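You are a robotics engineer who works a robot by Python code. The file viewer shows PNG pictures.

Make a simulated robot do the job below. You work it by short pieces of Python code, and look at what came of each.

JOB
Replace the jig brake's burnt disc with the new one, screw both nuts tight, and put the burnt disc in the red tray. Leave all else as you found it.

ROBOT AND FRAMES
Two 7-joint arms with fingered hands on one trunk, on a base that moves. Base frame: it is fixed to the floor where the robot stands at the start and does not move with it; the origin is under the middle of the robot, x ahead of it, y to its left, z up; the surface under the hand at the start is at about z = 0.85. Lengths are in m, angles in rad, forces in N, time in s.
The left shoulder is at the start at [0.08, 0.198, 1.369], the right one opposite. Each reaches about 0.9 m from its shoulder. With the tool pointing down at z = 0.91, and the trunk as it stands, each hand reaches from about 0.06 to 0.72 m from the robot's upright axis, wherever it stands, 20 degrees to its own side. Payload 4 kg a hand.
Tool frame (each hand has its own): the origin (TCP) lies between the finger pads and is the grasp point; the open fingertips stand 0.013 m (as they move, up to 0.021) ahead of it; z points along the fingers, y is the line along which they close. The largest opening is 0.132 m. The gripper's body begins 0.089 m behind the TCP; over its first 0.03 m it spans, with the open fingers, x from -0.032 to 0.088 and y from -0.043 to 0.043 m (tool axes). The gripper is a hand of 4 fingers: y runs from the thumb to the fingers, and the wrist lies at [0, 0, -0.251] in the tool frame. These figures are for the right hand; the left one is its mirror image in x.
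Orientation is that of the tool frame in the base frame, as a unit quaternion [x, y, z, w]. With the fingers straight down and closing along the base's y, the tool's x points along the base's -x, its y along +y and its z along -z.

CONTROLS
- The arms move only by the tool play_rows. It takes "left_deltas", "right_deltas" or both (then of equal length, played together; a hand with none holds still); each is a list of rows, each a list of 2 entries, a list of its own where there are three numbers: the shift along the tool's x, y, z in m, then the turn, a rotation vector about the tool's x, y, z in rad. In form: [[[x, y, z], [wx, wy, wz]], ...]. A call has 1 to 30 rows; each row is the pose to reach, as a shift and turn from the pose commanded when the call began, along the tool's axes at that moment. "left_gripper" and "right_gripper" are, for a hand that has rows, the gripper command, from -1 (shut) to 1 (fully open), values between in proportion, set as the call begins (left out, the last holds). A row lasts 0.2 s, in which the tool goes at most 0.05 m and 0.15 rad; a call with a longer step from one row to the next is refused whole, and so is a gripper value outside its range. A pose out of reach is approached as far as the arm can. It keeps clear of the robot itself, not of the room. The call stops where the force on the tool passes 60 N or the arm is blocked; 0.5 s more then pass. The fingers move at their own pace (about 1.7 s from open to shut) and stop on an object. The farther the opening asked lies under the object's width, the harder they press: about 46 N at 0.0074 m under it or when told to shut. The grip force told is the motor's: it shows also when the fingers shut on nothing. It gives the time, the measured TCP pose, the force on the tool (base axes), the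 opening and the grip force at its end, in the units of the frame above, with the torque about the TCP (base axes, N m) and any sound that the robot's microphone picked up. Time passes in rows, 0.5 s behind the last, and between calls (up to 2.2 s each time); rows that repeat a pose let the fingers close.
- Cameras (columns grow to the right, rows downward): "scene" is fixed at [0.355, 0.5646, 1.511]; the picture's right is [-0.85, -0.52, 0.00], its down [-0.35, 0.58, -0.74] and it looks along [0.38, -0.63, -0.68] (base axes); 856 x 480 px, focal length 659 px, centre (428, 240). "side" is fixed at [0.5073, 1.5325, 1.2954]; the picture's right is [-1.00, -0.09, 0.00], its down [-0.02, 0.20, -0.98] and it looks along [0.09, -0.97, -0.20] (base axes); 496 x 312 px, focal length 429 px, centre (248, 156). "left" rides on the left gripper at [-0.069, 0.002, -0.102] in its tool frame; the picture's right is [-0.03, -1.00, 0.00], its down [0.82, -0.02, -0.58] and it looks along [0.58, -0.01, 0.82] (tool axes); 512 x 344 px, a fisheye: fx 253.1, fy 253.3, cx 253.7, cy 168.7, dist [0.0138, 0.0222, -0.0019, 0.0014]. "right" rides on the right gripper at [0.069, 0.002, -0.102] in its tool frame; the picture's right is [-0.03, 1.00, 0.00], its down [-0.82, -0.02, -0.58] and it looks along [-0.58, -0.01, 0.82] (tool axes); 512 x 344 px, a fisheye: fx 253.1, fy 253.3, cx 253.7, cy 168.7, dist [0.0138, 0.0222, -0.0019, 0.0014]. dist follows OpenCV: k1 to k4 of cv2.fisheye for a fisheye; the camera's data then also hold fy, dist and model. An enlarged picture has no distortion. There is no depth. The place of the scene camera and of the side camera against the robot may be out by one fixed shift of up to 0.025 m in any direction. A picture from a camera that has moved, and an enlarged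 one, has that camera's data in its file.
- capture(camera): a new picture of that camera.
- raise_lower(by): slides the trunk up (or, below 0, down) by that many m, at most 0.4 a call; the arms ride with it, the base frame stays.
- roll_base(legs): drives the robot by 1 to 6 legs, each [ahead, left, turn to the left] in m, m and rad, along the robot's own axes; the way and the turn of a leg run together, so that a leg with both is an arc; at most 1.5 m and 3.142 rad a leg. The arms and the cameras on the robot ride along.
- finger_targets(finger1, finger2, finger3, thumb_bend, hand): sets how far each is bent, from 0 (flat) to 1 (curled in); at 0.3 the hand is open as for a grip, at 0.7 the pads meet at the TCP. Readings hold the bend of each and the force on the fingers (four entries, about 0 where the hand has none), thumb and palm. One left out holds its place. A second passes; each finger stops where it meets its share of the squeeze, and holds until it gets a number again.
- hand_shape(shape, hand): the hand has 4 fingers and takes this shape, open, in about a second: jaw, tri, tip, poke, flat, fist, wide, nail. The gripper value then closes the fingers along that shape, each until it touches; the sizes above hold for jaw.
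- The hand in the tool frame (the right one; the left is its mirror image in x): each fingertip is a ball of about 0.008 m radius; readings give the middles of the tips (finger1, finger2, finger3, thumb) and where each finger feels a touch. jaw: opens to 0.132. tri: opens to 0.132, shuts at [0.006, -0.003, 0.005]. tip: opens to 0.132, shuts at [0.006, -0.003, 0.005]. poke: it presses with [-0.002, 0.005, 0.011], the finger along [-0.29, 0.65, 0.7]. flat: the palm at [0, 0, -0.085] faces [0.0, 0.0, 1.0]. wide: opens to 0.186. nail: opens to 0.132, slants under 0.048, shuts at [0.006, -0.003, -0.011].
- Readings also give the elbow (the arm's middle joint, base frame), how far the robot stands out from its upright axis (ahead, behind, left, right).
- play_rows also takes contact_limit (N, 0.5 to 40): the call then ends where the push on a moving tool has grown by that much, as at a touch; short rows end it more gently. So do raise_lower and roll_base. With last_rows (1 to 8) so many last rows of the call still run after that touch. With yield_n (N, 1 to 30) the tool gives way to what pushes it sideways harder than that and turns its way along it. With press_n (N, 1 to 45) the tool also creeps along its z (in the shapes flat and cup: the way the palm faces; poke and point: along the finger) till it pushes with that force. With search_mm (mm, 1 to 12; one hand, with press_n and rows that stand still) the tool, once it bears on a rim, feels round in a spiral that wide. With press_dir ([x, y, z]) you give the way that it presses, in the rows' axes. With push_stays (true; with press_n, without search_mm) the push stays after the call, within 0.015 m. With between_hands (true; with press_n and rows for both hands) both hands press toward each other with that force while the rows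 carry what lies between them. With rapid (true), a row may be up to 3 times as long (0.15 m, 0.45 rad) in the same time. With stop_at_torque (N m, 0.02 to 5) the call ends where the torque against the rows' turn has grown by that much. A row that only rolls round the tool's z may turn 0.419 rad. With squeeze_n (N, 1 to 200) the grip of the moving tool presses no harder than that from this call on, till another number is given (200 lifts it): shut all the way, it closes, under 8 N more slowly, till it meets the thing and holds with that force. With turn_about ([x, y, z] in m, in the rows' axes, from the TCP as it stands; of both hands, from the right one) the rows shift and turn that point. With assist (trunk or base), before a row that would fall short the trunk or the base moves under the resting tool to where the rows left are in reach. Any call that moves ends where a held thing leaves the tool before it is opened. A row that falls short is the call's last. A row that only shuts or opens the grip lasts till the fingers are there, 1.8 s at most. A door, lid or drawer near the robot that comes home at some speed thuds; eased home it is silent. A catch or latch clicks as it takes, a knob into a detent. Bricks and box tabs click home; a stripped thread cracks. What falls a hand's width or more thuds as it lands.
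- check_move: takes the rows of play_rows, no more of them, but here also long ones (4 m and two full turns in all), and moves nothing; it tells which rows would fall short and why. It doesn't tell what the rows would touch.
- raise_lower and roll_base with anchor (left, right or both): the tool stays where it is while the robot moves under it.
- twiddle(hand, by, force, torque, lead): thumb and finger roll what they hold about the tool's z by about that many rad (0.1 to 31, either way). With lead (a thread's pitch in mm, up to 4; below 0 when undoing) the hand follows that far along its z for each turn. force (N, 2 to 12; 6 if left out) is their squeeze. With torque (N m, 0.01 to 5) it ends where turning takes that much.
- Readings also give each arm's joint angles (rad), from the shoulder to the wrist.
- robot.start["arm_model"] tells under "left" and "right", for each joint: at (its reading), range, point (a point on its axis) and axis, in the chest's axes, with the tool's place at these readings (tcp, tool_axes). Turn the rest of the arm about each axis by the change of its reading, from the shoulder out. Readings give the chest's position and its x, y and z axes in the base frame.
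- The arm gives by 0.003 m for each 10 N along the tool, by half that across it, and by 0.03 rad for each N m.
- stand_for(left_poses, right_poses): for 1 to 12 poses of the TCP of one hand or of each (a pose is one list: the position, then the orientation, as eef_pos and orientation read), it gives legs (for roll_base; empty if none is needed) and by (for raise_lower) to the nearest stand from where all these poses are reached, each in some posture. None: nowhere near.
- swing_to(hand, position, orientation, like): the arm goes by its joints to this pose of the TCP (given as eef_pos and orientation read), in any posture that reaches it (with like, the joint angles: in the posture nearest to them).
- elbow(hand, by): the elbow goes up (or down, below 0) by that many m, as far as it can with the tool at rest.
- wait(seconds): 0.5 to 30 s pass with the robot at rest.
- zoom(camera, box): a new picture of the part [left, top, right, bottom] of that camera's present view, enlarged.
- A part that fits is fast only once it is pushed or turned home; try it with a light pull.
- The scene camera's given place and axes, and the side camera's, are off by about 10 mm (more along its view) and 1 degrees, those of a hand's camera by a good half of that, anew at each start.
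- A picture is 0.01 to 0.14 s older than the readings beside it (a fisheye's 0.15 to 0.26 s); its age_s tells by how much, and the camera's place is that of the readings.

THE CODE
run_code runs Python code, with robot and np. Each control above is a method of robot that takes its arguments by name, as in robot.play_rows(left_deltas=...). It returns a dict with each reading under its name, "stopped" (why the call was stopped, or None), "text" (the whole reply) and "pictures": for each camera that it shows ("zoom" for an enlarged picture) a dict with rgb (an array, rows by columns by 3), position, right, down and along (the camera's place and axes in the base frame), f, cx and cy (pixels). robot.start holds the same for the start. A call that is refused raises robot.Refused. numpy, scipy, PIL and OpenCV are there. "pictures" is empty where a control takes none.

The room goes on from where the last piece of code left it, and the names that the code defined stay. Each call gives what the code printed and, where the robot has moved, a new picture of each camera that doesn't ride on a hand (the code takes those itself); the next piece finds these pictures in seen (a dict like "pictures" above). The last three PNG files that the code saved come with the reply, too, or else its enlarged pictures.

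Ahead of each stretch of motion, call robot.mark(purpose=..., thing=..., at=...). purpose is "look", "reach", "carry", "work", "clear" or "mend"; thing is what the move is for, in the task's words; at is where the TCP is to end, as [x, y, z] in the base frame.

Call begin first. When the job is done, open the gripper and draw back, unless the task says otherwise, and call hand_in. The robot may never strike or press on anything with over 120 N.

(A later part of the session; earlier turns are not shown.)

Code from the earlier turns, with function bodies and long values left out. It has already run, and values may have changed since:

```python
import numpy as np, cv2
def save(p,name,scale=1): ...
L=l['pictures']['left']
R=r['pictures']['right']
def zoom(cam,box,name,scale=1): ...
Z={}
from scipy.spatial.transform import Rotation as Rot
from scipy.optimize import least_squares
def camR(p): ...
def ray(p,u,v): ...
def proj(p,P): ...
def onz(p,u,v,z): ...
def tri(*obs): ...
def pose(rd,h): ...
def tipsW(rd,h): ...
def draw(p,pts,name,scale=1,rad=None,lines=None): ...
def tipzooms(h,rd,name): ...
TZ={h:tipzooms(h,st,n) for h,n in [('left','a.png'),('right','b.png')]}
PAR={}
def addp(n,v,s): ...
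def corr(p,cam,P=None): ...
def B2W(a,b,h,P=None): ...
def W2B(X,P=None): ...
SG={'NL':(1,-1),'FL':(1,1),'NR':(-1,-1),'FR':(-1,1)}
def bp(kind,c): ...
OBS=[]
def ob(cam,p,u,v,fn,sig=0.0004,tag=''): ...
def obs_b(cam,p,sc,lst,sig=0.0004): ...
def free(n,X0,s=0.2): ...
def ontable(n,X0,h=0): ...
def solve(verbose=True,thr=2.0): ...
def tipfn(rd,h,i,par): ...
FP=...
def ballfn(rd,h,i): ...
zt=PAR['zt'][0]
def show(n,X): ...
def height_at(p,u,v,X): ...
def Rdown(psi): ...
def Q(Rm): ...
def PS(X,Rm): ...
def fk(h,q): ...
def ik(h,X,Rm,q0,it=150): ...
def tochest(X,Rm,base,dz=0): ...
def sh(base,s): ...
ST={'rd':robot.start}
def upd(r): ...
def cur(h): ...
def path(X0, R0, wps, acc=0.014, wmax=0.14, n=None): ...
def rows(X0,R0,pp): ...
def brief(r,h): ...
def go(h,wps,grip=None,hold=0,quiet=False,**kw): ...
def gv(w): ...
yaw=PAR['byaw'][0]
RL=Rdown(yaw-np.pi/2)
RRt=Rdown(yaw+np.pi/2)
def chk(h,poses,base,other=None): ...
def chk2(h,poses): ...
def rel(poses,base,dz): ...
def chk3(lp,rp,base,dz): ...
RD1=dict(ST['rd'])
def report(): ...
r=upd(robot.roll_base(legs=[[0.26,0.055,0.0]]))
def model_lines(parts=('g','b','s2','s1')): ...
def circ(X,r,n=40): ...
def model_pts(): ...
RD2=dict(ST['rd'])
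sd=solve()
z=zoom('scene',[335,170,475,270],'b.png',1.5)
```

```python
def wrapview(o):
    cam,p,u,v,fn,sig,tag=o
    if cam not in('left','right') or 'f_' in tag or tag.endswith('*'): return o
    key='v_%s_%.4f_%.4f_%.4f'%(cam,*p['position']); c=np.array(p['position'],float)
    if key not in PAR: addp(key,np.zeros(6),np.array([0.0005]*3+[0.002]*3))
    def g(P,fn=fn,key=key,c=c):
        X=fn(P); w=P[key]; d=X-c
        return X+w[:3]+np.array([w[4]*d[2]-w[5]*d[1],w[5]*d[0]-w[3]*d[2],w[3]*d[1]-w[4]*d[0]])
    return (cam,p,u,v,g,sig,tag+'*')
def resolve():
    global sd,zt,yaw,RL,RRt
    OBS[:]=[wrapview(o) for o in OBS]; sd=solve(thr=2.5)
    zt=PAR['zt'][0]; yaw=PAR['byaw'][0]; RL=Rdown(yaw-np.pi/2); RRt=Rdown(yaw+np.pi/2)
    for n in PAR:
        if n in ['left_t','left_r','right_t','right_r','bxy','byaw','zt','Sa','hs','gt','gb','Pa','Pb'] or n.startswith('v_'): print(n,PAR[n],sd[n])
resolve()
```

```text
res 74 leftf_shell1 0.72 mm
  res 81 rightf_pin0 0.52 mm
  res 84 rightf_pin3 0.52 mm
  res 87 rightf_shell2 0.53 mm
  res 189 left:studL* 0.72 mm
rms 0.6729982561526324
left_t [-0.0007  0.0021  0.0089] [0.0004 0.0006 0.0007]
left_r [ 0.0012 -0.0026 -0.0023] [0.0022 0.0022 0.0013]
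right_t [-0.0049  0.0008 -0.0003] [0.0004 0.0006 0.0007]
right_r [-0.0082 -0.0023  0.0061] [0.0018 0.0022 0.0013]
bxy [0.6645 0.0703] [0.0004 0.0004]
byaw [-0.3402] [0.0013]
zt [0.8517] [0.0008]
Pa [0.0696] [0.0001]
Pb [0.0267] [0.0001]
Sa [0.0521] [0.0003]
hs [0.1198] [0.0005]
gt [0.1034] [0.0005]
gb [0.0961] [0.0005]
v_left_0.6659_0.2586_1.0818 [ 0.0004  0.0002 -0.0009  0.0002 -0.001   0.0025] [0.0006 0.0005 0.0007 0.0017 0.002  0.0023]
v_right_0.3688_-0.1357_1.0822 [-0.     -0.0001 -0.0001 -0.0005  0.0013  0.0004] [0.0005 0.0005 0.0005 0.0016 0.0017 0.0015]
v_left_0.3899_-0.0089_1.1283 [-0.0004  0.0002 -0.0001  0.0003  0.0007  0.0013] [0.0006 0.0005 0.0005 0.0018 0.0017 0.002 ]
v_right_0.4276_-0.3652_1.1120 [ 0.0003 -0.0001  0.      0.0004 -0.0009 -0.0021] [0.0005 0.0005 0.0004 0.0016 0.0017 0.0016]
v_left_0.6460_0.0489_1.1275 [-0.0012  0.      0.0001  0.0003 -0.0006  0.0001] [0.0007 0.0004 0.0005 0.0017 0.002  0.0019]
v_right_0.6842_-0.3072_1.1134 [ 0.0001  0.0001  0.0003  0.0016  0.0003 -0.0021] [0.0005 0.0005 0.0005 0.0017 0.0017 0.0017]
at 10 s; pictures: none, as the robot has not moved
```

```python
Sa=PAR['Sa'][0]
robot.mark(purpose='reach',thing='left nut',at=list(map(float,B2W(Sa,0,0.121))))
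r=go('left',[(B2W(Sa,0,0.15),RL,0.02,0.012),(B2W(Sa,0,0.121),RL,0.008,0)],grip=gv(0.032),contact_limit=8)
print(r['left_fingertips'])
def handview(h,box,name,scale=2,pts=None,lines=None,tips=True):
    z=robot.zoom(camera=h,box=box)['pictures']['zoom']; c=corr(z,h)
    draw(c,(list(tipsW(ST['rd'],h)) if tips else [])+list(pts if pts is not None else model_pts()),name,scale,lines=lines); return z
def camview(cam,box,name,scale,h='left',pts=None,lines=None,rad=None):
    z=robot.zoom(camera=cam,box=box)['pictures']['zoom']; c=corr(z,cam)
    draw(c,list(tipsW(ST['rd'],h))+list(pts if pts is not None else []),name,scale,rad,lines=lines); return z
Z['l3']=handview('left',[185,75,325,215],'a.png')
z=camview('side',[210,145,270,183],'b.png',2.5)
```

```text
left t 12.4 stop None B [ 0.0522 -0.0027  0.121 ] psi-yaw -1.5732 tilt [0.0016 0.0012] F [0.2, -0.7, 0.8] T [0.02, 0.01, 0.0] w 0.032 g 0.0 ff [0.1, 0.1, 0.1, 0.1, 0.1, 0.0]
   | left joints allow a turn about the tool's z of: [4.189, -2.094]
[[-0.0188, 0.0242, 0.0051], [0.018, 0.0241, 0.0053], [0.0184, -0.0244, 0.005], [-0.0181, -0.0246, 0.005]]
at 12 s; pictures: scene, side, a.png, b.png
```

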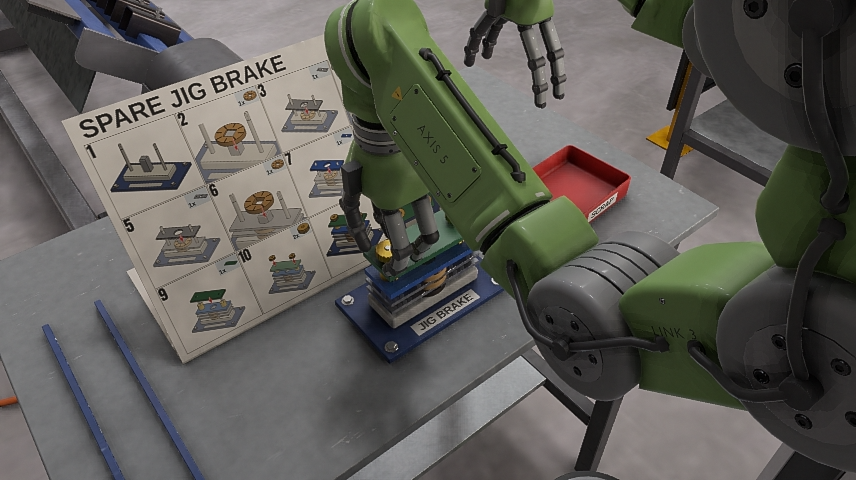

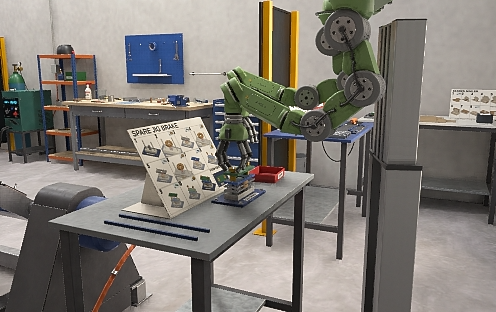

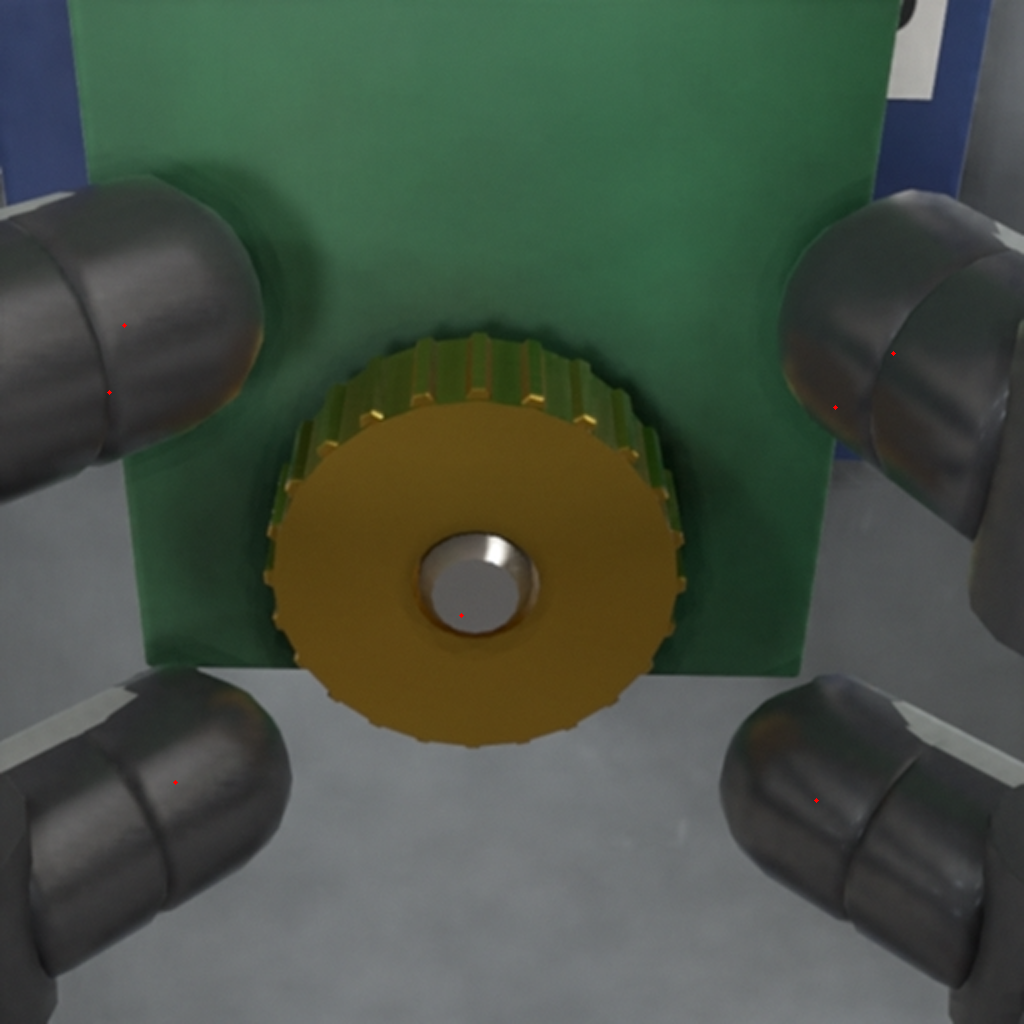

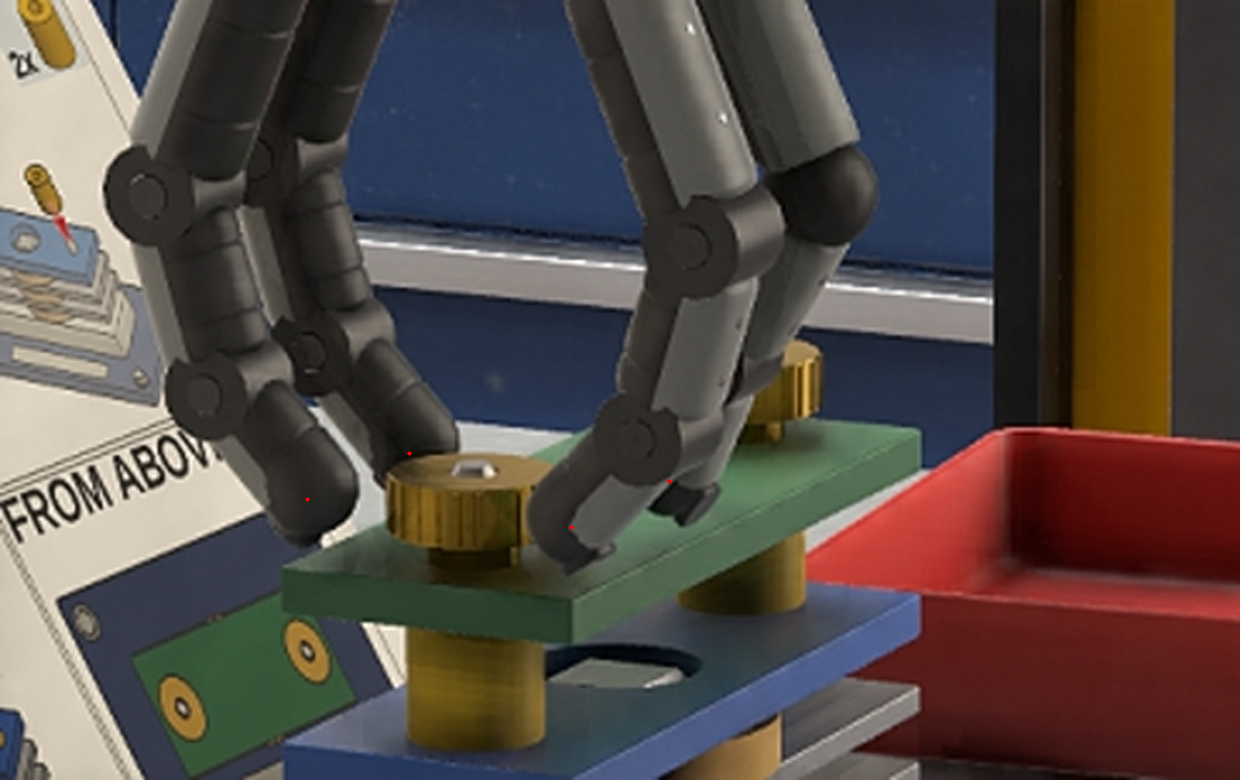

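```python
def truepose(h,z,feats,sc=2,sp=0.0008,sr=0.002,sig=0.00015,edges=()):
    # feats: (world point,u,v); edges: (P0,P1,u,v). returns the corrected tool pose
    X0,R0=cur(h); c=corr(z,h)
    def rr(w):
        Rw=Rot.from_rotvec(w[3:]).as_matrix(); o=X0+w[:3]+Rw@(c['position']-X0); out=[]
        for X,u,v in feats:
            d=Rw@ray(c,u/sc,v/sc)[1]; out.append(np.cross(X-o,d)/sig)
        for A,Bq,u,v in edges:
            d=Rw@ray(c,u/sc,v/sc)[1]; n=np.cross(Bq-A,d); out.append([np.dot(A-o,n)/np.linalg.norm(n)/sig])
        return np.concatenate(out+[w[:3]/sp,w[3:]/sr])
    s=least_squares(rr,np.zeros(6),x_scale=0.001); w=s.x
    Xt=X0+w[:3]; Rt=Rot.from_rotvec(w[3:]).as_matrix()@R0
    print('true B',W2B(Xt),'corr',w*1000,'res mm',np.round(s.fun[:-6]*sig*1000,2))
    return Xt,Rt
P_=lambda k,c:bp(k,c)(PAR)
Xt,Rt=truepose('left',Z['l3'],[(P_('stud','L'),475,597),(P_('gt','FL'),145,665),(P_('gt','NL'),801,677)],edges=[(P_('gt','FL'),P_('gt','FR'),72,0),(P_('gt','NL'),P_('gt','NR'),897,35)])
c=corr(Z['l3'],'left')
for uv in [(475,597),(264,577),(687,585),(478,398),(474,747)]: print(W2B(onz(c,uv[0]/2,uv[1]/2,zt+0.1195)))
```

```text
true B [ 0.0529 -0.0018  0.1222] corr [ 1.0981  0.3944  1.2196 -0.1844 -0.2135  1.2501] res mm [ 0.03 -0.03 -0.01 -0.05 -0.07 -0.06 -0.02  0.02  0.01  0.19 -0.04]
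[ 0.0508 -0.0009  0.1195]
[0.0495 0.0132 0.1195]
[ 0.0495 -0.0151  0.1195]
[ 0.0361 -0.0009  0.1195]
[ 0.0635 -0.001   0.1195]
at 12 s; pictures: none, as the robot has not moved
```

```python
def step(h,dB=(0,0,0),n=1,hold=0,grip=None,turn=0.0,dR=None,quiet=False,**kw):
    # shift (brake axes) from the commanded pose, with a turn about the tool's z
    X0,R0=cur(h); d=R0.T@(B2W(*dB)-B2W(0,0,0)); w=np.array([0,0,turn])+(0 if dR is None else R0.T@np.array(dR))
    rs=[[list(map(float,d*(i+1)/n)),list(map(float,w*(i+1)/n))] for i in range(n)]; rs+=[rs[-1]]*hold
    a={h+'_deltas':rs}
    if grip is not None: a[h+'_gripper']=float(grip)
    r=upd(robot.play_rows(**a,**kw))
    if not quiet: brief(r,h)
    return r
r=step('left',(-0.0008,0.0018,-0.001),n=1,hold=3,grip=-1,squeeze_n=20)
print(r['left_fingertips'])
robot.mark(purpose='work',thing='left nut',at=list(map(float,B2W(Sa,0,0.135))))
Z['l4']=handview('left',[185,75,325,215],'a.png')
```

```text
left t 13.7 stop None B [0.0509 0.0009 0.1204] psi-yaw -1.5732 tilt [0.0016 0.0012] F [-0.1, 1.6, 0.6] T [0.03, 0.0, 0.0] w 0.0008 g 0.1 ff [0.1, 1.1, 0.5, 0.0, 0.0, 0.0]
   | left_touch: [-, [0.0119, 0.0075, 0.0062], [0.0122, -0.0066, 0.0065], -]
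   | left joints allow a turn about the tool's z of: [4.189, -2.094]
[[-0.0185, 0.0084, 0.0051], [0.0178, 0.0109, 0.006], [0.0178, -0.0099, 0.0057], [-0.0186, -0.0075, 0.0043]]
at 14 s; pictures: scene, side, a.png
```

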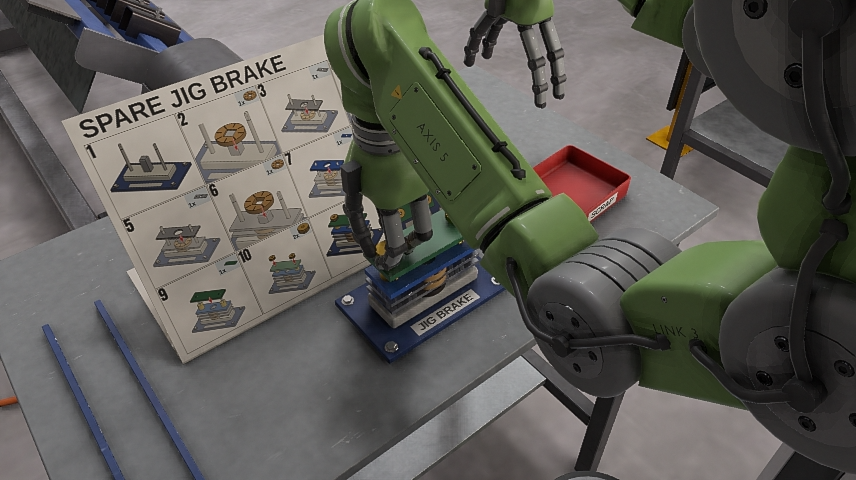

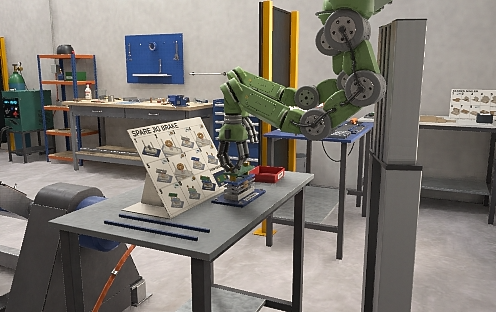

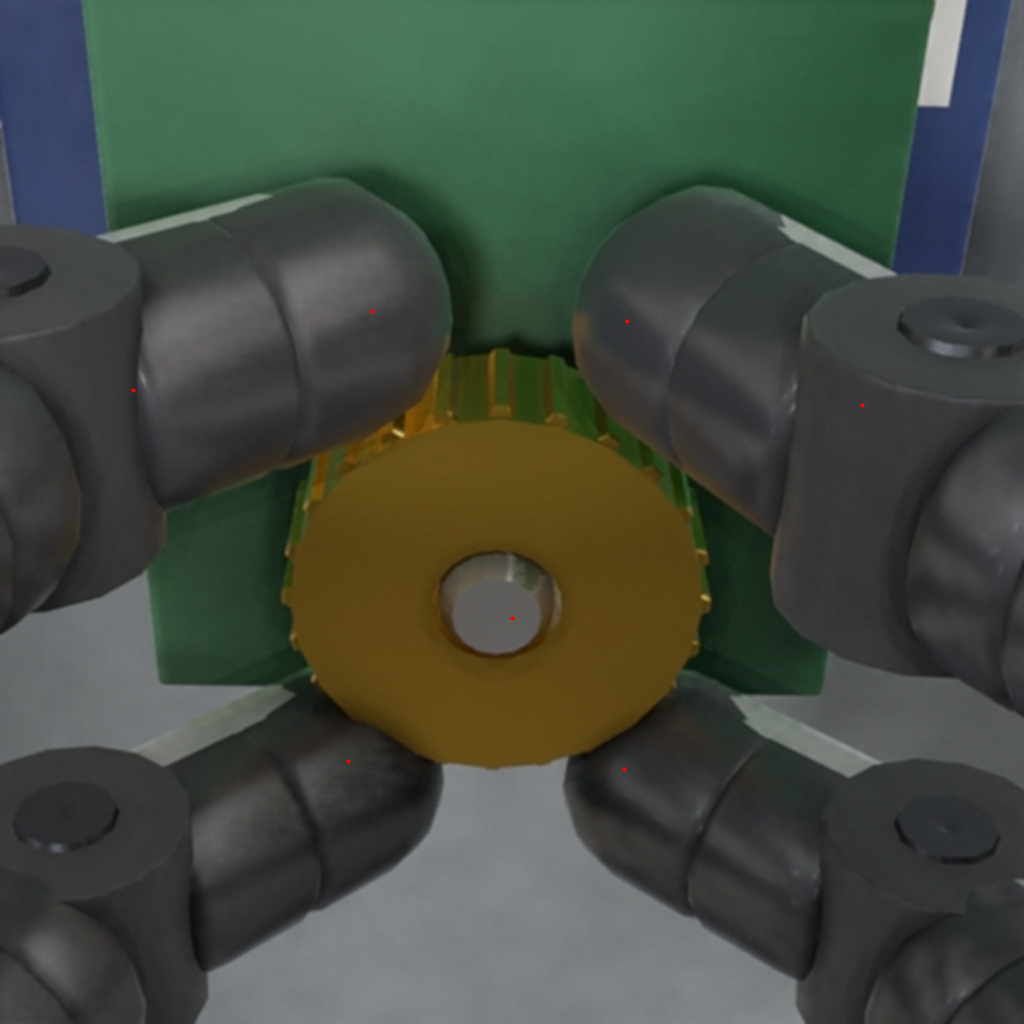

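```python
r=upd(robot.wait(seconds=0.5)); brief(r,'left'); print(r['left_fingertips'],r['left_bend'])
Z['l4']=handview('left',[185,75,325,215],'a.png')
z=camview('side',[210,145,270,183],'b.png',2.5)
```

```text
left t 14.2 stop None B [0.0522 0.0009 0.1204] psi-yaw -1.5732 tilt [0.0005 0.0028] F [2.5, 3.9, -0.3] T [-0.02, 0.03, 0.0] w 0.0001 g 18.6 ff [0.0, 11.4, 10.8, 0.1, 0.0, 0.1]
   | left_touch: [-, [0.014, 0.0019, 0.0048], [0.0131, 0.0004, 0.003], -]
[[-0.0176, 0.0037, 0.0035], [0.0179, 0.0041, 0.0044], [0.0188, -0.0022, 0.0035], [-0.0196, -0.0015, 0.0044]] [0.72, 0.72, 0.73, 0.7]
at 14 s; pictures: scene, side, a.png, b.png
```

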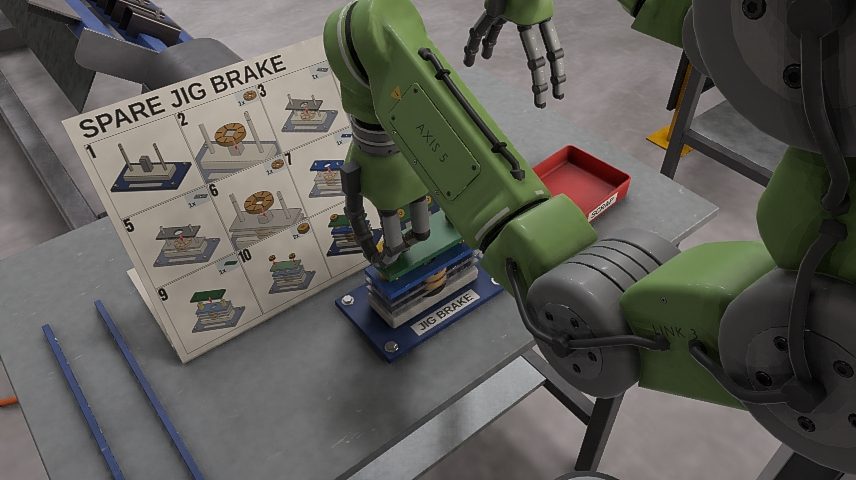

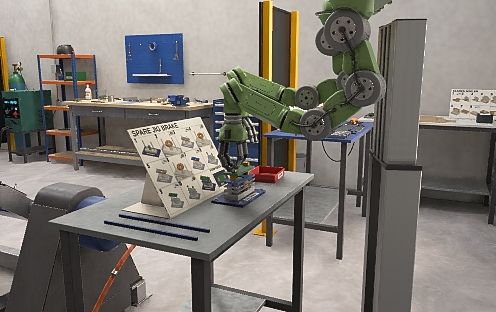

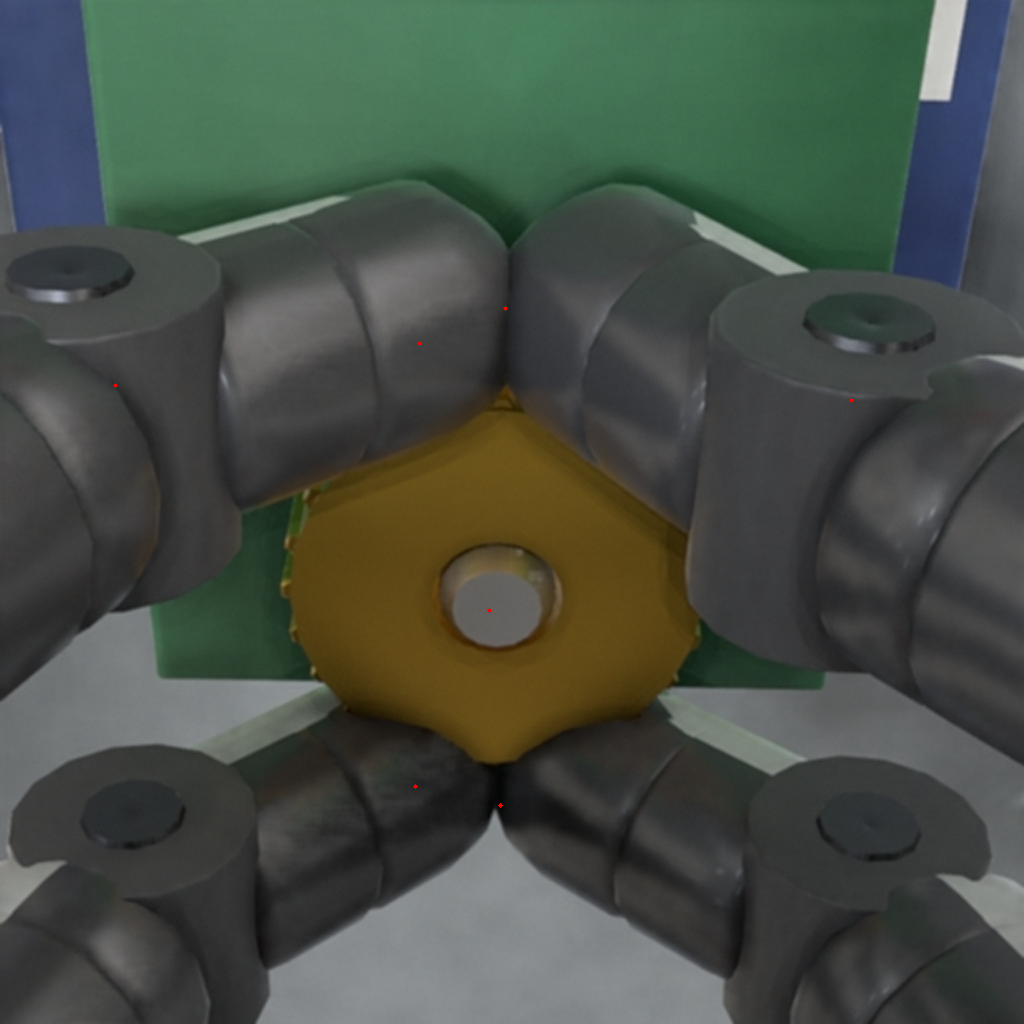

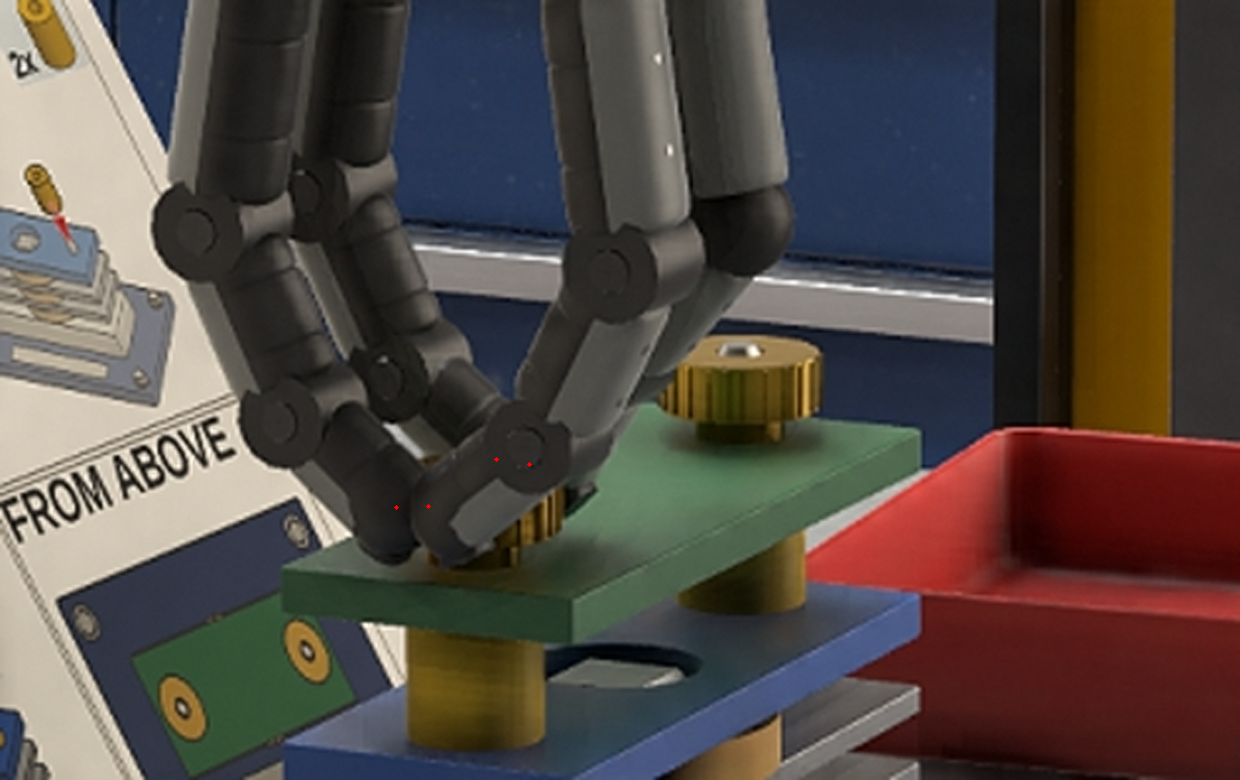

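```python
Xt,Rt=truepose('left',Z['l4'],[(P_('stud','L'),497,609),(P_('gt','FL'),158,677),(P_('gt','NL'),824,688)],edges=[(P_('gt','FL'),P_('gt','FR'),85,0),(P_('gt','NL'),P_('gt','NR'),935,0)])
robot.mark(purpose='mend',thing='left nut',at=list(map(float,B2W(Sa+0.018,0,0.121))))
tgt=np.array([Sa+0.018,0,0.1205]); d=tgt-W2B(Xt)+np.array([0.0007,0,0]); print(d)
X0,R0=cur('left'); dv=R0.T@(B2W(*d)-B2W(0,0,0))
rs=[[[0,0,0],[0,0,0]]]*2+[[list(map(float,dv*k)),[0,0,0]] for k in (0.15,0.55,0.9,1,1)]
r=upd(robot.play_rows(left_deltas=rs,left_gripper=gv(0.040))); brief(r,'left'); print(r['left_fingertips'])
Z['l5']=handview('left',[185,45,325,185],'a.png')
```

```text
true B [0.0517 0.0015 0.1213] corr [ 0.3853 -0.6309  0.911  -0.3436  0.0102  0.2472] res mm [-0.01 -0.04 -0.02  0.03 -0.02  0.   -0.02  0.    0.    0.13 -0.06]
[ 0.0191 -0.0015 -0.0008]
left t 16.7 stop None B [ 0.0693 -0.0015  0.119 ] psi-yaw -1.5732 tilt [ 0.0028 -0.0005] F [0.7, -0.5, 0.0] T [-0.03, -0.02, 0.0] w 0.041 g 0.1 ff [0.0, 0.0, 0.0, 0.0, 0.1, 0.0]
   | left joints allow a turn about the tool's z of: [4.189, -2.269]
[[-0.0177, 0.0286, 0.0045], [0.0182, 0.0278, 0.0046], [0.0171, -0.0274, 0.004], [-0.0182, -0.0286, 0.0052]]
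at 17 s; pictures: scene, side, a.png
```

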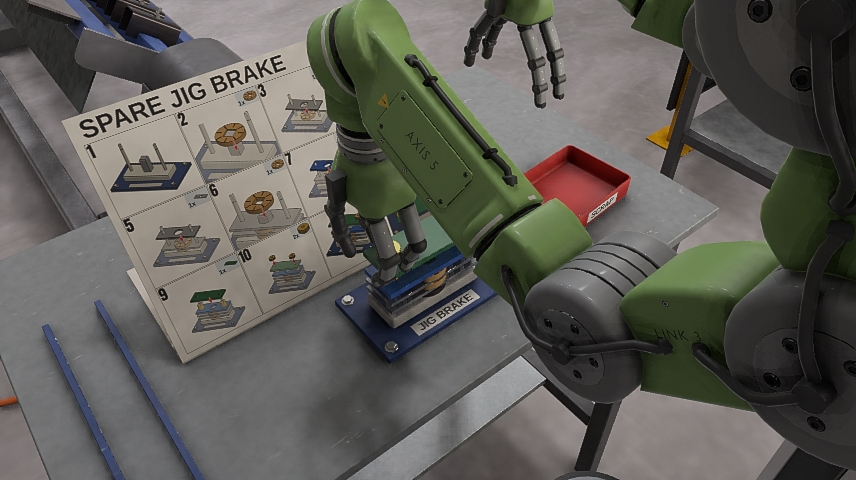

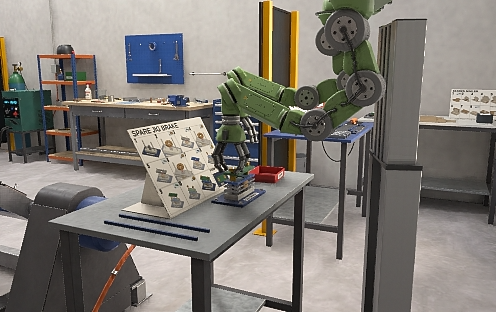

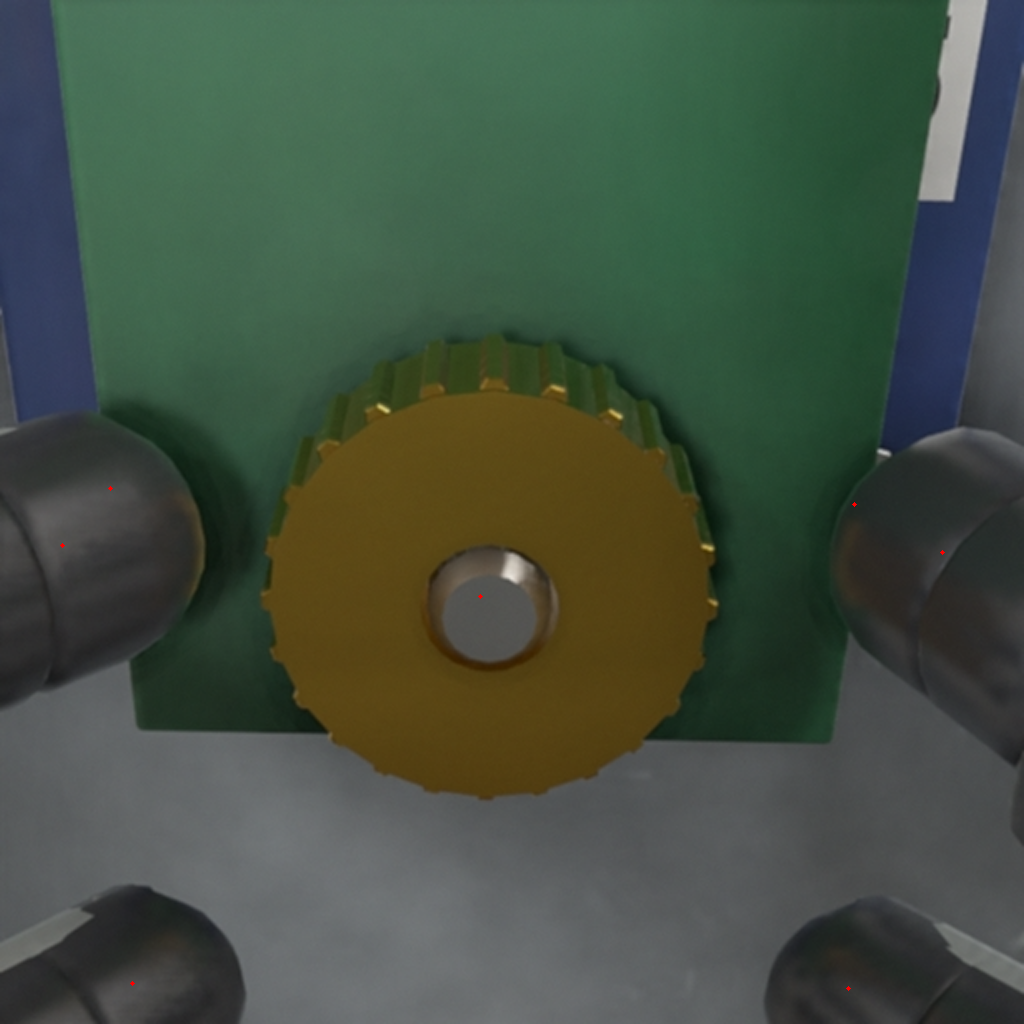

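```python
MOUNT={}
for h,p in [('left',L),('right',R)]:
    X0,R0=pose(robot.start,h); U,_,Vt=np.linalg.svd(camR(p))
    MOUNT[h]=(R0.T@(p['position']-X0),(U@Vt)@R0); print(h,MOUNT[h])
def atpose(z,h,X=np.zeros(3),Rm=np.eye(3)):
    q=dict(z); q['position']=X+Rm@MOUNT[h][0]; q['right'],q['down'],q['along']=MOUNT[h][1]@Rm.T; return corr(q,h)
def picpose(z,h):
    U,_,Vt=np.linalg.svd(camR(z)); Rm=(MOUNT[h][1].T@(U@Vt)).T; return z['position']-Rm@MOUNT[h][0],Rm
for k in ['l1','l2','l3','l4','l5']:
    X,Rm=picpose(Z[k],'left'); c=atpose(Z[k],'left'); print(k,W2B(X),proj(c,np.array([[-0.018,0,0.005],[0.018,0,0.005]]))*2)
```

```text
left (array([-0.0682,  0.0026, -0.1015]), array([[-0.0267, -0.9996, -0.0014],
       [ 0.8167, -0.021 , -0.5767],
       [ 0.5764, -0.0165,  0.817 ]]))
right (array([ 0.069 ,  0.0024, -0.1005]), array([[-0.0228,  0.9997, -0.0001],
       [-0.8159, -0.0187, -0.5779],
       [-0.5778, -0.0131,  0.8161]]))
l1 [-0.0976 -0.2345  0.1753] [[1557.5076  517.3752]
 [1548.1067  775.7211]]
l2 [ 0.0422 -0.0128  0.1745] [[518.936  682.8134]
 [508.2435 976.6548]]
l3 [ 0.0501 -0.0037  0.1226] [[525.2835 326.3284]
 [508.6941 782.2236]]
l4 [ 0.052  -0.0018  0.1204] [[525.2835 326.3284]
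 [508.6941 782.2236]]
l5 [ 0.0692 -0.0027  0.1206] [[524.2672 557.3899]
 [508.2544 997.4389]]
at 17 s; pictures: none, as the robot has not moved
```

```python
pairs={'left':[(L,robot.start),(Z['l1'],RD1),(Z['l2'],RD2),(Z['l5'],ST['rd'])],'right':[(R,robot.start),(Z['r1'],RD1),(Z['r2'],RD2)]}
for h in pairs:
    Ts=[];Rs=[]
    for p,rd in pairs[h]:
        X0,R0=pose(rd,h); U,_,Vt=np.linalg.svd(camR(p)); Ts.append(R0.T@(p['position']-X0)); Rs.append((U@Vt)@R0)
    print(h,np.array(Ts))
    T=np.array([-0.069 if h=='left' else 0.069,0.002,-0.102]); T=np.clip(np.mean(Ts,0),T-0.0003,T+0.0003)
    MOUNT[h]=(T,Rot.from_matrix(np.array(Rs)).mean().as_matrix()); print(MOUNT[h])
OBS[:]=[o for o in OBS if 'f_' not in o[6]]
def tipfn2(z,h,i,par):
    p,Rm=picpose(z,h); t=np.array(robot.start[h+'_fingertips'][i]); t=np.array([np.sign(t[0])*0.018,np.sign(t[1])*0.074,0.005]); sx=1 if h=='right' else -1
    return lambda P:p+Rm@(t+P[par]*np.array([sx,np.sign(t[1]),1]))
for h in FP:
    for par,l4 in FP[h].items():
        for i,uv in enumerate(l4):
            if uv: ob(h,TZ[h][i],*uv,tipfn2(TZ[h][i],h,i,par),0.0007 if par=='f_ball' else 0.0002,h+par+str(i))
obs_b('left',Z['l3'],2,[('stud','L',475,597),('gt','FL',145,665),('gt','NL',801,677)],0.00015)
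obs_b('left',Z['l4'],2,[('stud','L',497,609),('gt','FL',158,677),('gt','NL',824,688)],0.00015)
obs_b('left',Z['l5'],2,[('stud','L',489,619),('gt','FL',137,728),('gt','NL',833,743)],0.00015)
resolve(); Sa=PAR['Sa'][0]
c=atpose(Z['l5'],'left'); print(proj(c,np.array([[-0.018,0,0.005],[0.018,0,0.005]]))*2)
def truepose(h,z,feats,sc=2,sp=0.0007,sr=0.002,sig=0.00015,edges=(),verbose=True):
    Xa,Ra=picpose(z,h); Xb,Rb=cur(h); X0=(Xa+Xb)/2; R0=Rot.from_matrix(np.array([Ra,Rb])).mean().as_matrix(); c=atpose(z,h,X0,R0)
    def rr(w):
        Rw=Rot.from_rotvec(w[3:]).as_matrix(); o=X0+w[:3]+Rw@(c['position']-X0); out=[]
        for X,u,v in feats:
            d=Rw@ray(c,u/sc,v/sc)[1]; out.append(np.cross(X-o,d)/sig)
        for A,Bq,u,v in edges:
            d=Rw@ray(c,u/sc,v/sc)[1]; n=np.cross(Bq-A,d); out.append([np.dot(A-o,n)/np.linalg.norm(n)/sig])
        return np.concatenate(out+[w[:3]/sp,w[3:]/sr])
    s=least_squares(rr,np.zeros(6),x_scale=0.001); w=s.x
    Xt=X0+w[:3]; Rt=Rot.from_rotvec(w[3:]).as_matrix()@R0
    if verbose: print('true B',W2B(Xt),'psi',round(np.arctan2(-Rt[0,1],Rt[1,1])-yaw,4),'corr',w*1000,'maxres mm',np.abs(s.fun[:-6]*sig*1000).max().round(2))
    return Xt,Rt
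Xt,Rt=truepose('left',Z['l5'],[(P_('stud','L'),489,619),(P_('gt','FL'),137,728),(P_('gt','NL'),833,743)])
```

```text
left [[-0.0682  0.0026 -0.1015]
 [-0.0695  0.0001 -0.1026]
 [-0.0693  0.0006 -0.1016]
 [-0.0684  0.0012 -0.103 ]]
(array([-0.0688,  0.0017, -0.1022]), array([[-0.0249, -0.9997, -0.0006],
       [ 0.8159, -0.02  , -0.5778],
       [ 0.5776, -0.0149,  0.8162]]))
right [[ 0.069   0.0024 -0.1005]
 [ 0.0685  0.0013 -0.1008]
 [ 0.0683  0.0009 -0.1009]]
(array([ 0.0687,  0.0017, -0.1017]), array([[-0.0259,  0.9997, -0.0006],
       [-0.8157, -0.0215, -0.578 ],
       [-0.5778, -0.0144,  0.816 ]]))
  res 71 sceneleft1 2.9 mm
  res 166 left:studL* 0.71 mm
  res 191 leftf_shell1 0.77 mm
  res 203 rightf_shell1 0.66 mm
  res 204 rightf_shell2 0.57 mm
rms 0.6689615549423995
left_t [-0.0014  0.0026  0.0088] [0.0003 0.0006 0.0006]
left_r [ 0.0011 -0.0031 -0.0017] [0.0021 0.0019 0.0012]
right_t [-0.004   0.0004 -0.0004] [0.0004 0.0006 0.0007]
right_r [-0.0078 -0.0018  0.0073] [0.0018 0.0021 0.0013]
bxy [0.6645 0.0707] [0.0003 0.0004]
byaw [-0.3403] [0.0012]
zt [0.8517] [0.0008]
Pa [0.0697] [0.0001]
Pb [0.0267] [0.0001]
Sa [0.0522] [0.0002]
hs [0.1198] [0.0005]
gt [0.1035] [0.0005]
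gb [0.0961] [0.0005]
v_left_0.6659_0.2586_1.0818 [ 0.0002  0.0003 -0.0007  0.0003 -0.0007  0.0026] [0.0005 0.0005 0.0006 0.0017 0.0018 0.0022]
v_right_0.3688_-0.1357_1.0822 [-0.0002  0.0001 -0.0002 -0.0004  0.0016  0.0019] [0.0005 0.0005 0.0005 0.0016 0.0018 0.0017]
v_left_0.3899_-0.0089_1.1283 [-0.0001  0.0002  0.      0.0003 -0.0007  0.0014] [0.0005 0.0005 0.0005 0.0017 0.0016 0.002 ]
v_right_0.4276_-0.3652_1.1120 [ 0.0001 -0.0001 -0.      0.0002 -0.0008 -0.0009] [0.0004 0.0005 0.0004 0.0015 0.0016 0.0014]
v_left_0.6460_0.0489_1.1275 [-0.0005 -0.      0.0001 -0.     -0.0008  0.0001] [0.0005 0.0004 0.0005 0.0016 0.0019 0.0019]
v_right_0.6842_-0.3072_1.1134 [-0.0002 -0.      0.0002  0.001   0.0007 -0.0004] [0.0005 0.0004 0.0005 0.0016 0.0018 0.0014]
v_left_0.6568_0.0537_1.0758 [-0.0003 -0.0007 -0.0004 -0.0016  0.0007  0.    ] [0.0004 0.0005 0.0005 0.0026 0.0019 0.0018]
v_left_0.6595_0.0545_1.0734 [ 0.0002  0.0001 -0.0002 -0.0001 -0.0003  0.0001] [0.0004 0.0004 0.0004 0.0018 0.0018 0.0018]
v_left_0.6641_0.0713_1.0737 [ 0.0005  0.0009  0.0007  0.0018 -0.0006 -0.0005] [0.0004 0.0005 0.0006 0.0028 0.002  0.0019]
[[522.6055 552.1174]
 [507.4428 989.3894]]
true B [ 0.0682 -0.0021  0.1189] psi -1.5728 corr [-0.7624 -0.7375 -0.5022 -0.2386 -0.1562  0.2922] maxres mm 0.07
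at 17 s; pictures: none, as the robot has not moved
```

```python
PIV=[-0.018,0.0,0.0]
r=step('left',(0.002,0.0019,0.0016),n=1,hold=5,grip=-1,squeeze_n=40); print(r['left_fingertips'])
robot.mark(purpose='work',thing='left nut',at=list(map(float,B2W(Sa+0.018,0,0.135))))
r=step('left',turn=-0.06,n=2,hold=2,turn_about=PIV); print(r['left_fingertips'])
Z['l6']=handview('left',[185,45,325,185],'a.png',tips=False)
```

```text
left t 18.4 stop None B [0.0716 0.0005 0.121 ] psi-yaw -1.5731 tilt [0.0016 0.0012] F [0.4, 0.3, -0.1] T [-0.03, 0.0, -0.02] w 0.0194 g 0.1 ff [0.6, 0.0, 0.0, 0.0, 0.1, 0.0]
   | left_touch: [[-0.0184, 0.0123, 0.0062], -, -, -]
   | left joints allow a turn about the tool's z of: [4.189, -2.269]
[[-0.0174, 0.0213, 0.0056], [0.0188, 0.0109, 0.0061], [0.0174, -0.0101, 0.0062], [-0.0183, -0.0236, 0.0049]]
left t 19.5 stop None B [ 0.0783 -0.0002  0.1207] psi-yaw -1.5143 tilt [0.0012 0.0084] F [4.8, 11.3, -0.1] T [0.09, -0.09, 0.0] w 0.0146 g 40.1 ff [35.2, 0.0, 0.0, 0.0, 34.1, 0.1]
   | left_touch: [[-0.0203, 0.0112, 0.0045], -, -, [-0.0191, -0.0113, 0.0035]]
   | left joints allow a turn about the tool's z of: [4.189, -2.094]
[[-0.0185, 0.0151, 0.0044], [0.0172, 0.0042, 0.0037], [0.0168, -0.0038, 0.004], [-0.0174, -0.016, 0.0031]]
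at 20 s; pictures: scene, side, a.png
```

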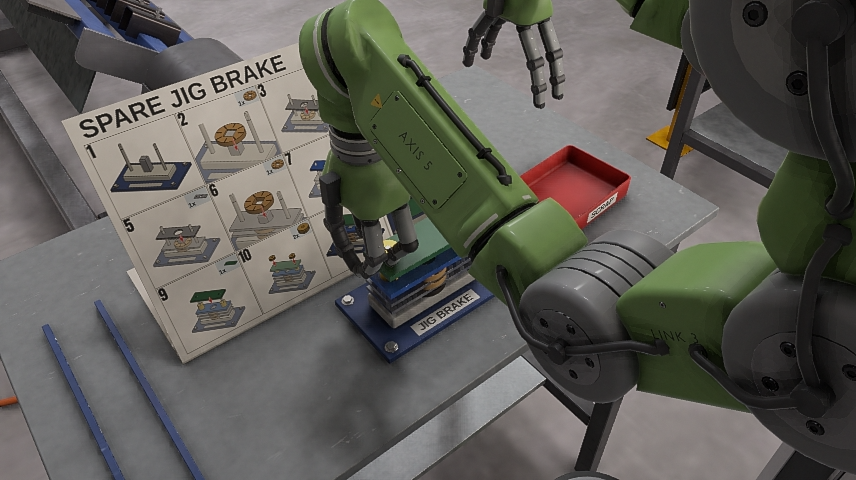

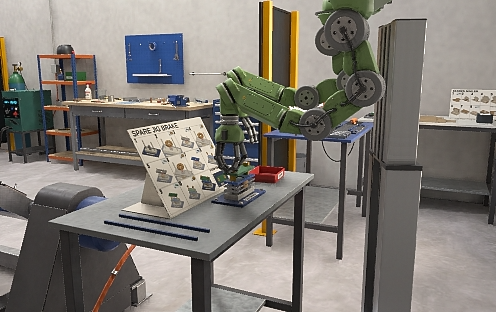

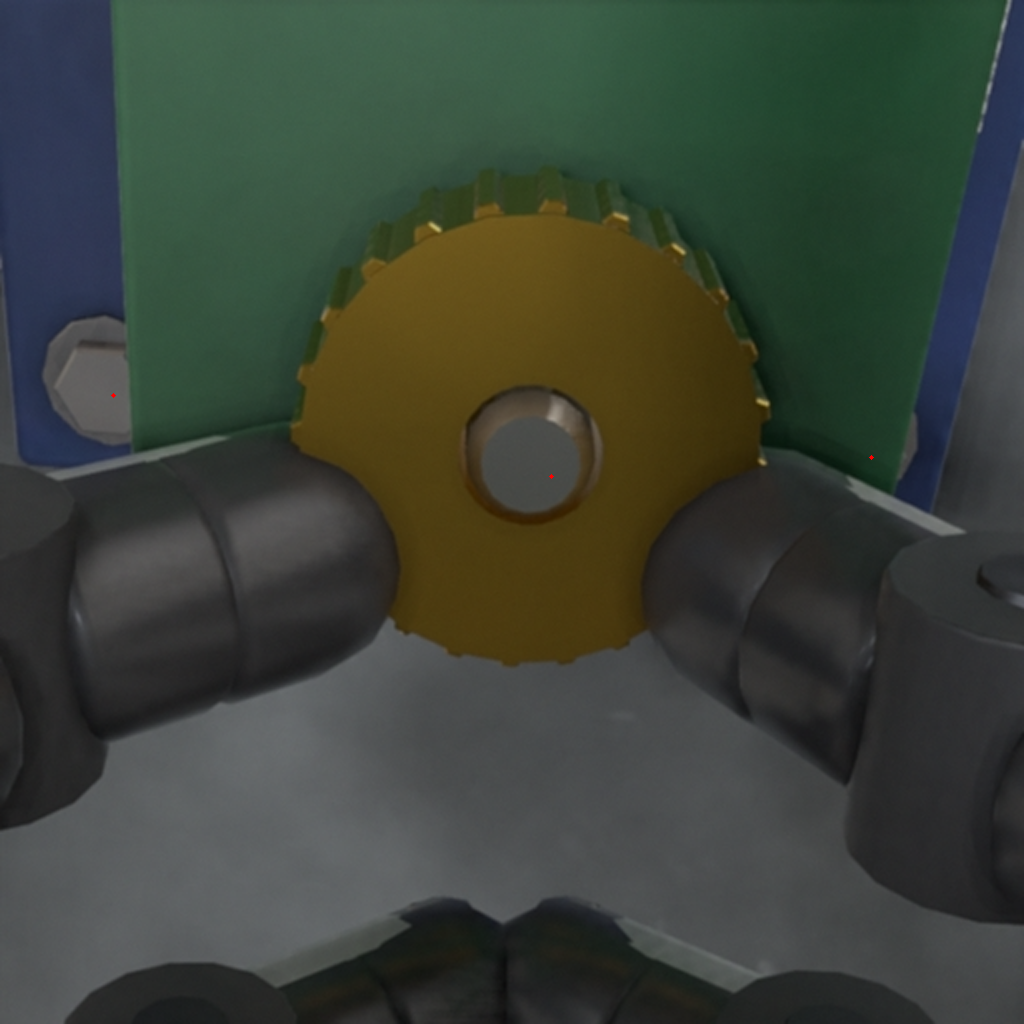

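```python
Xt,Rt=truepose('left',Z['l6'],[(P_('stud','L'),531,465)],edges=[(P_('gt','FL'),P_('gt','FR'),112,0),(P_('gt','FL'),P_('gt','FR'),131,440),(P_('gt','NL'),P_('gt','NR'),1006,0),(P_('gt','NL'),P_('gt','NR'),898,480)],sp=0.002)
robot.mark(purpose='mend',thing='left nut',at=list(map(float,B2W(Sa+0.018,0,0.121))))
r=step('left',n=1,hold=4,grip=-1,squeeze_n=10); print(r['left_fingertips'],r['left_bend'])
Z['l7']=handview('left',[185,45,325,185],'a.png',tips=False)
z=camview('side',[210,145,270,183],'b.png',2.5)
```

```text
true B [ 0.0778 -0.0014  0.12  ] psi -1.5129 corr [-1.1169  0.4284 -0.2092 -0.1056  0.2693 -0.29  ] maxres mm 0.11
left t 21.0 stop None B [0.0783 0.0002 0.1211] psi-yaw -1.5143 tilt [0.0024 0.0068] F [5.8, 8.9, 0.2] T [0.07, -0.01, -0.01] w 0.0136 g 10.9 ff [11.3, 0.0, 0.1, 0.0, 9.4, 0.0]
   | left_touch: [[-0.0197, 0.011, 0.0051], -, -, [-0.0196, -0.0137, 0.003]]
   | left joints allow a turn about the tool's z of: [4.189, -2.094]
[[-0.018, 0.0152, 0.0052], [0.0176, 0.0055, 0.0059], [0.0179, -0.0055, 0.0054], [-0.0184, -0.0176, 0.0029]] [0.65, 0.71, 0.71, 0.63]
at 21 s; pictures: scene, side, a.png, b.png
```

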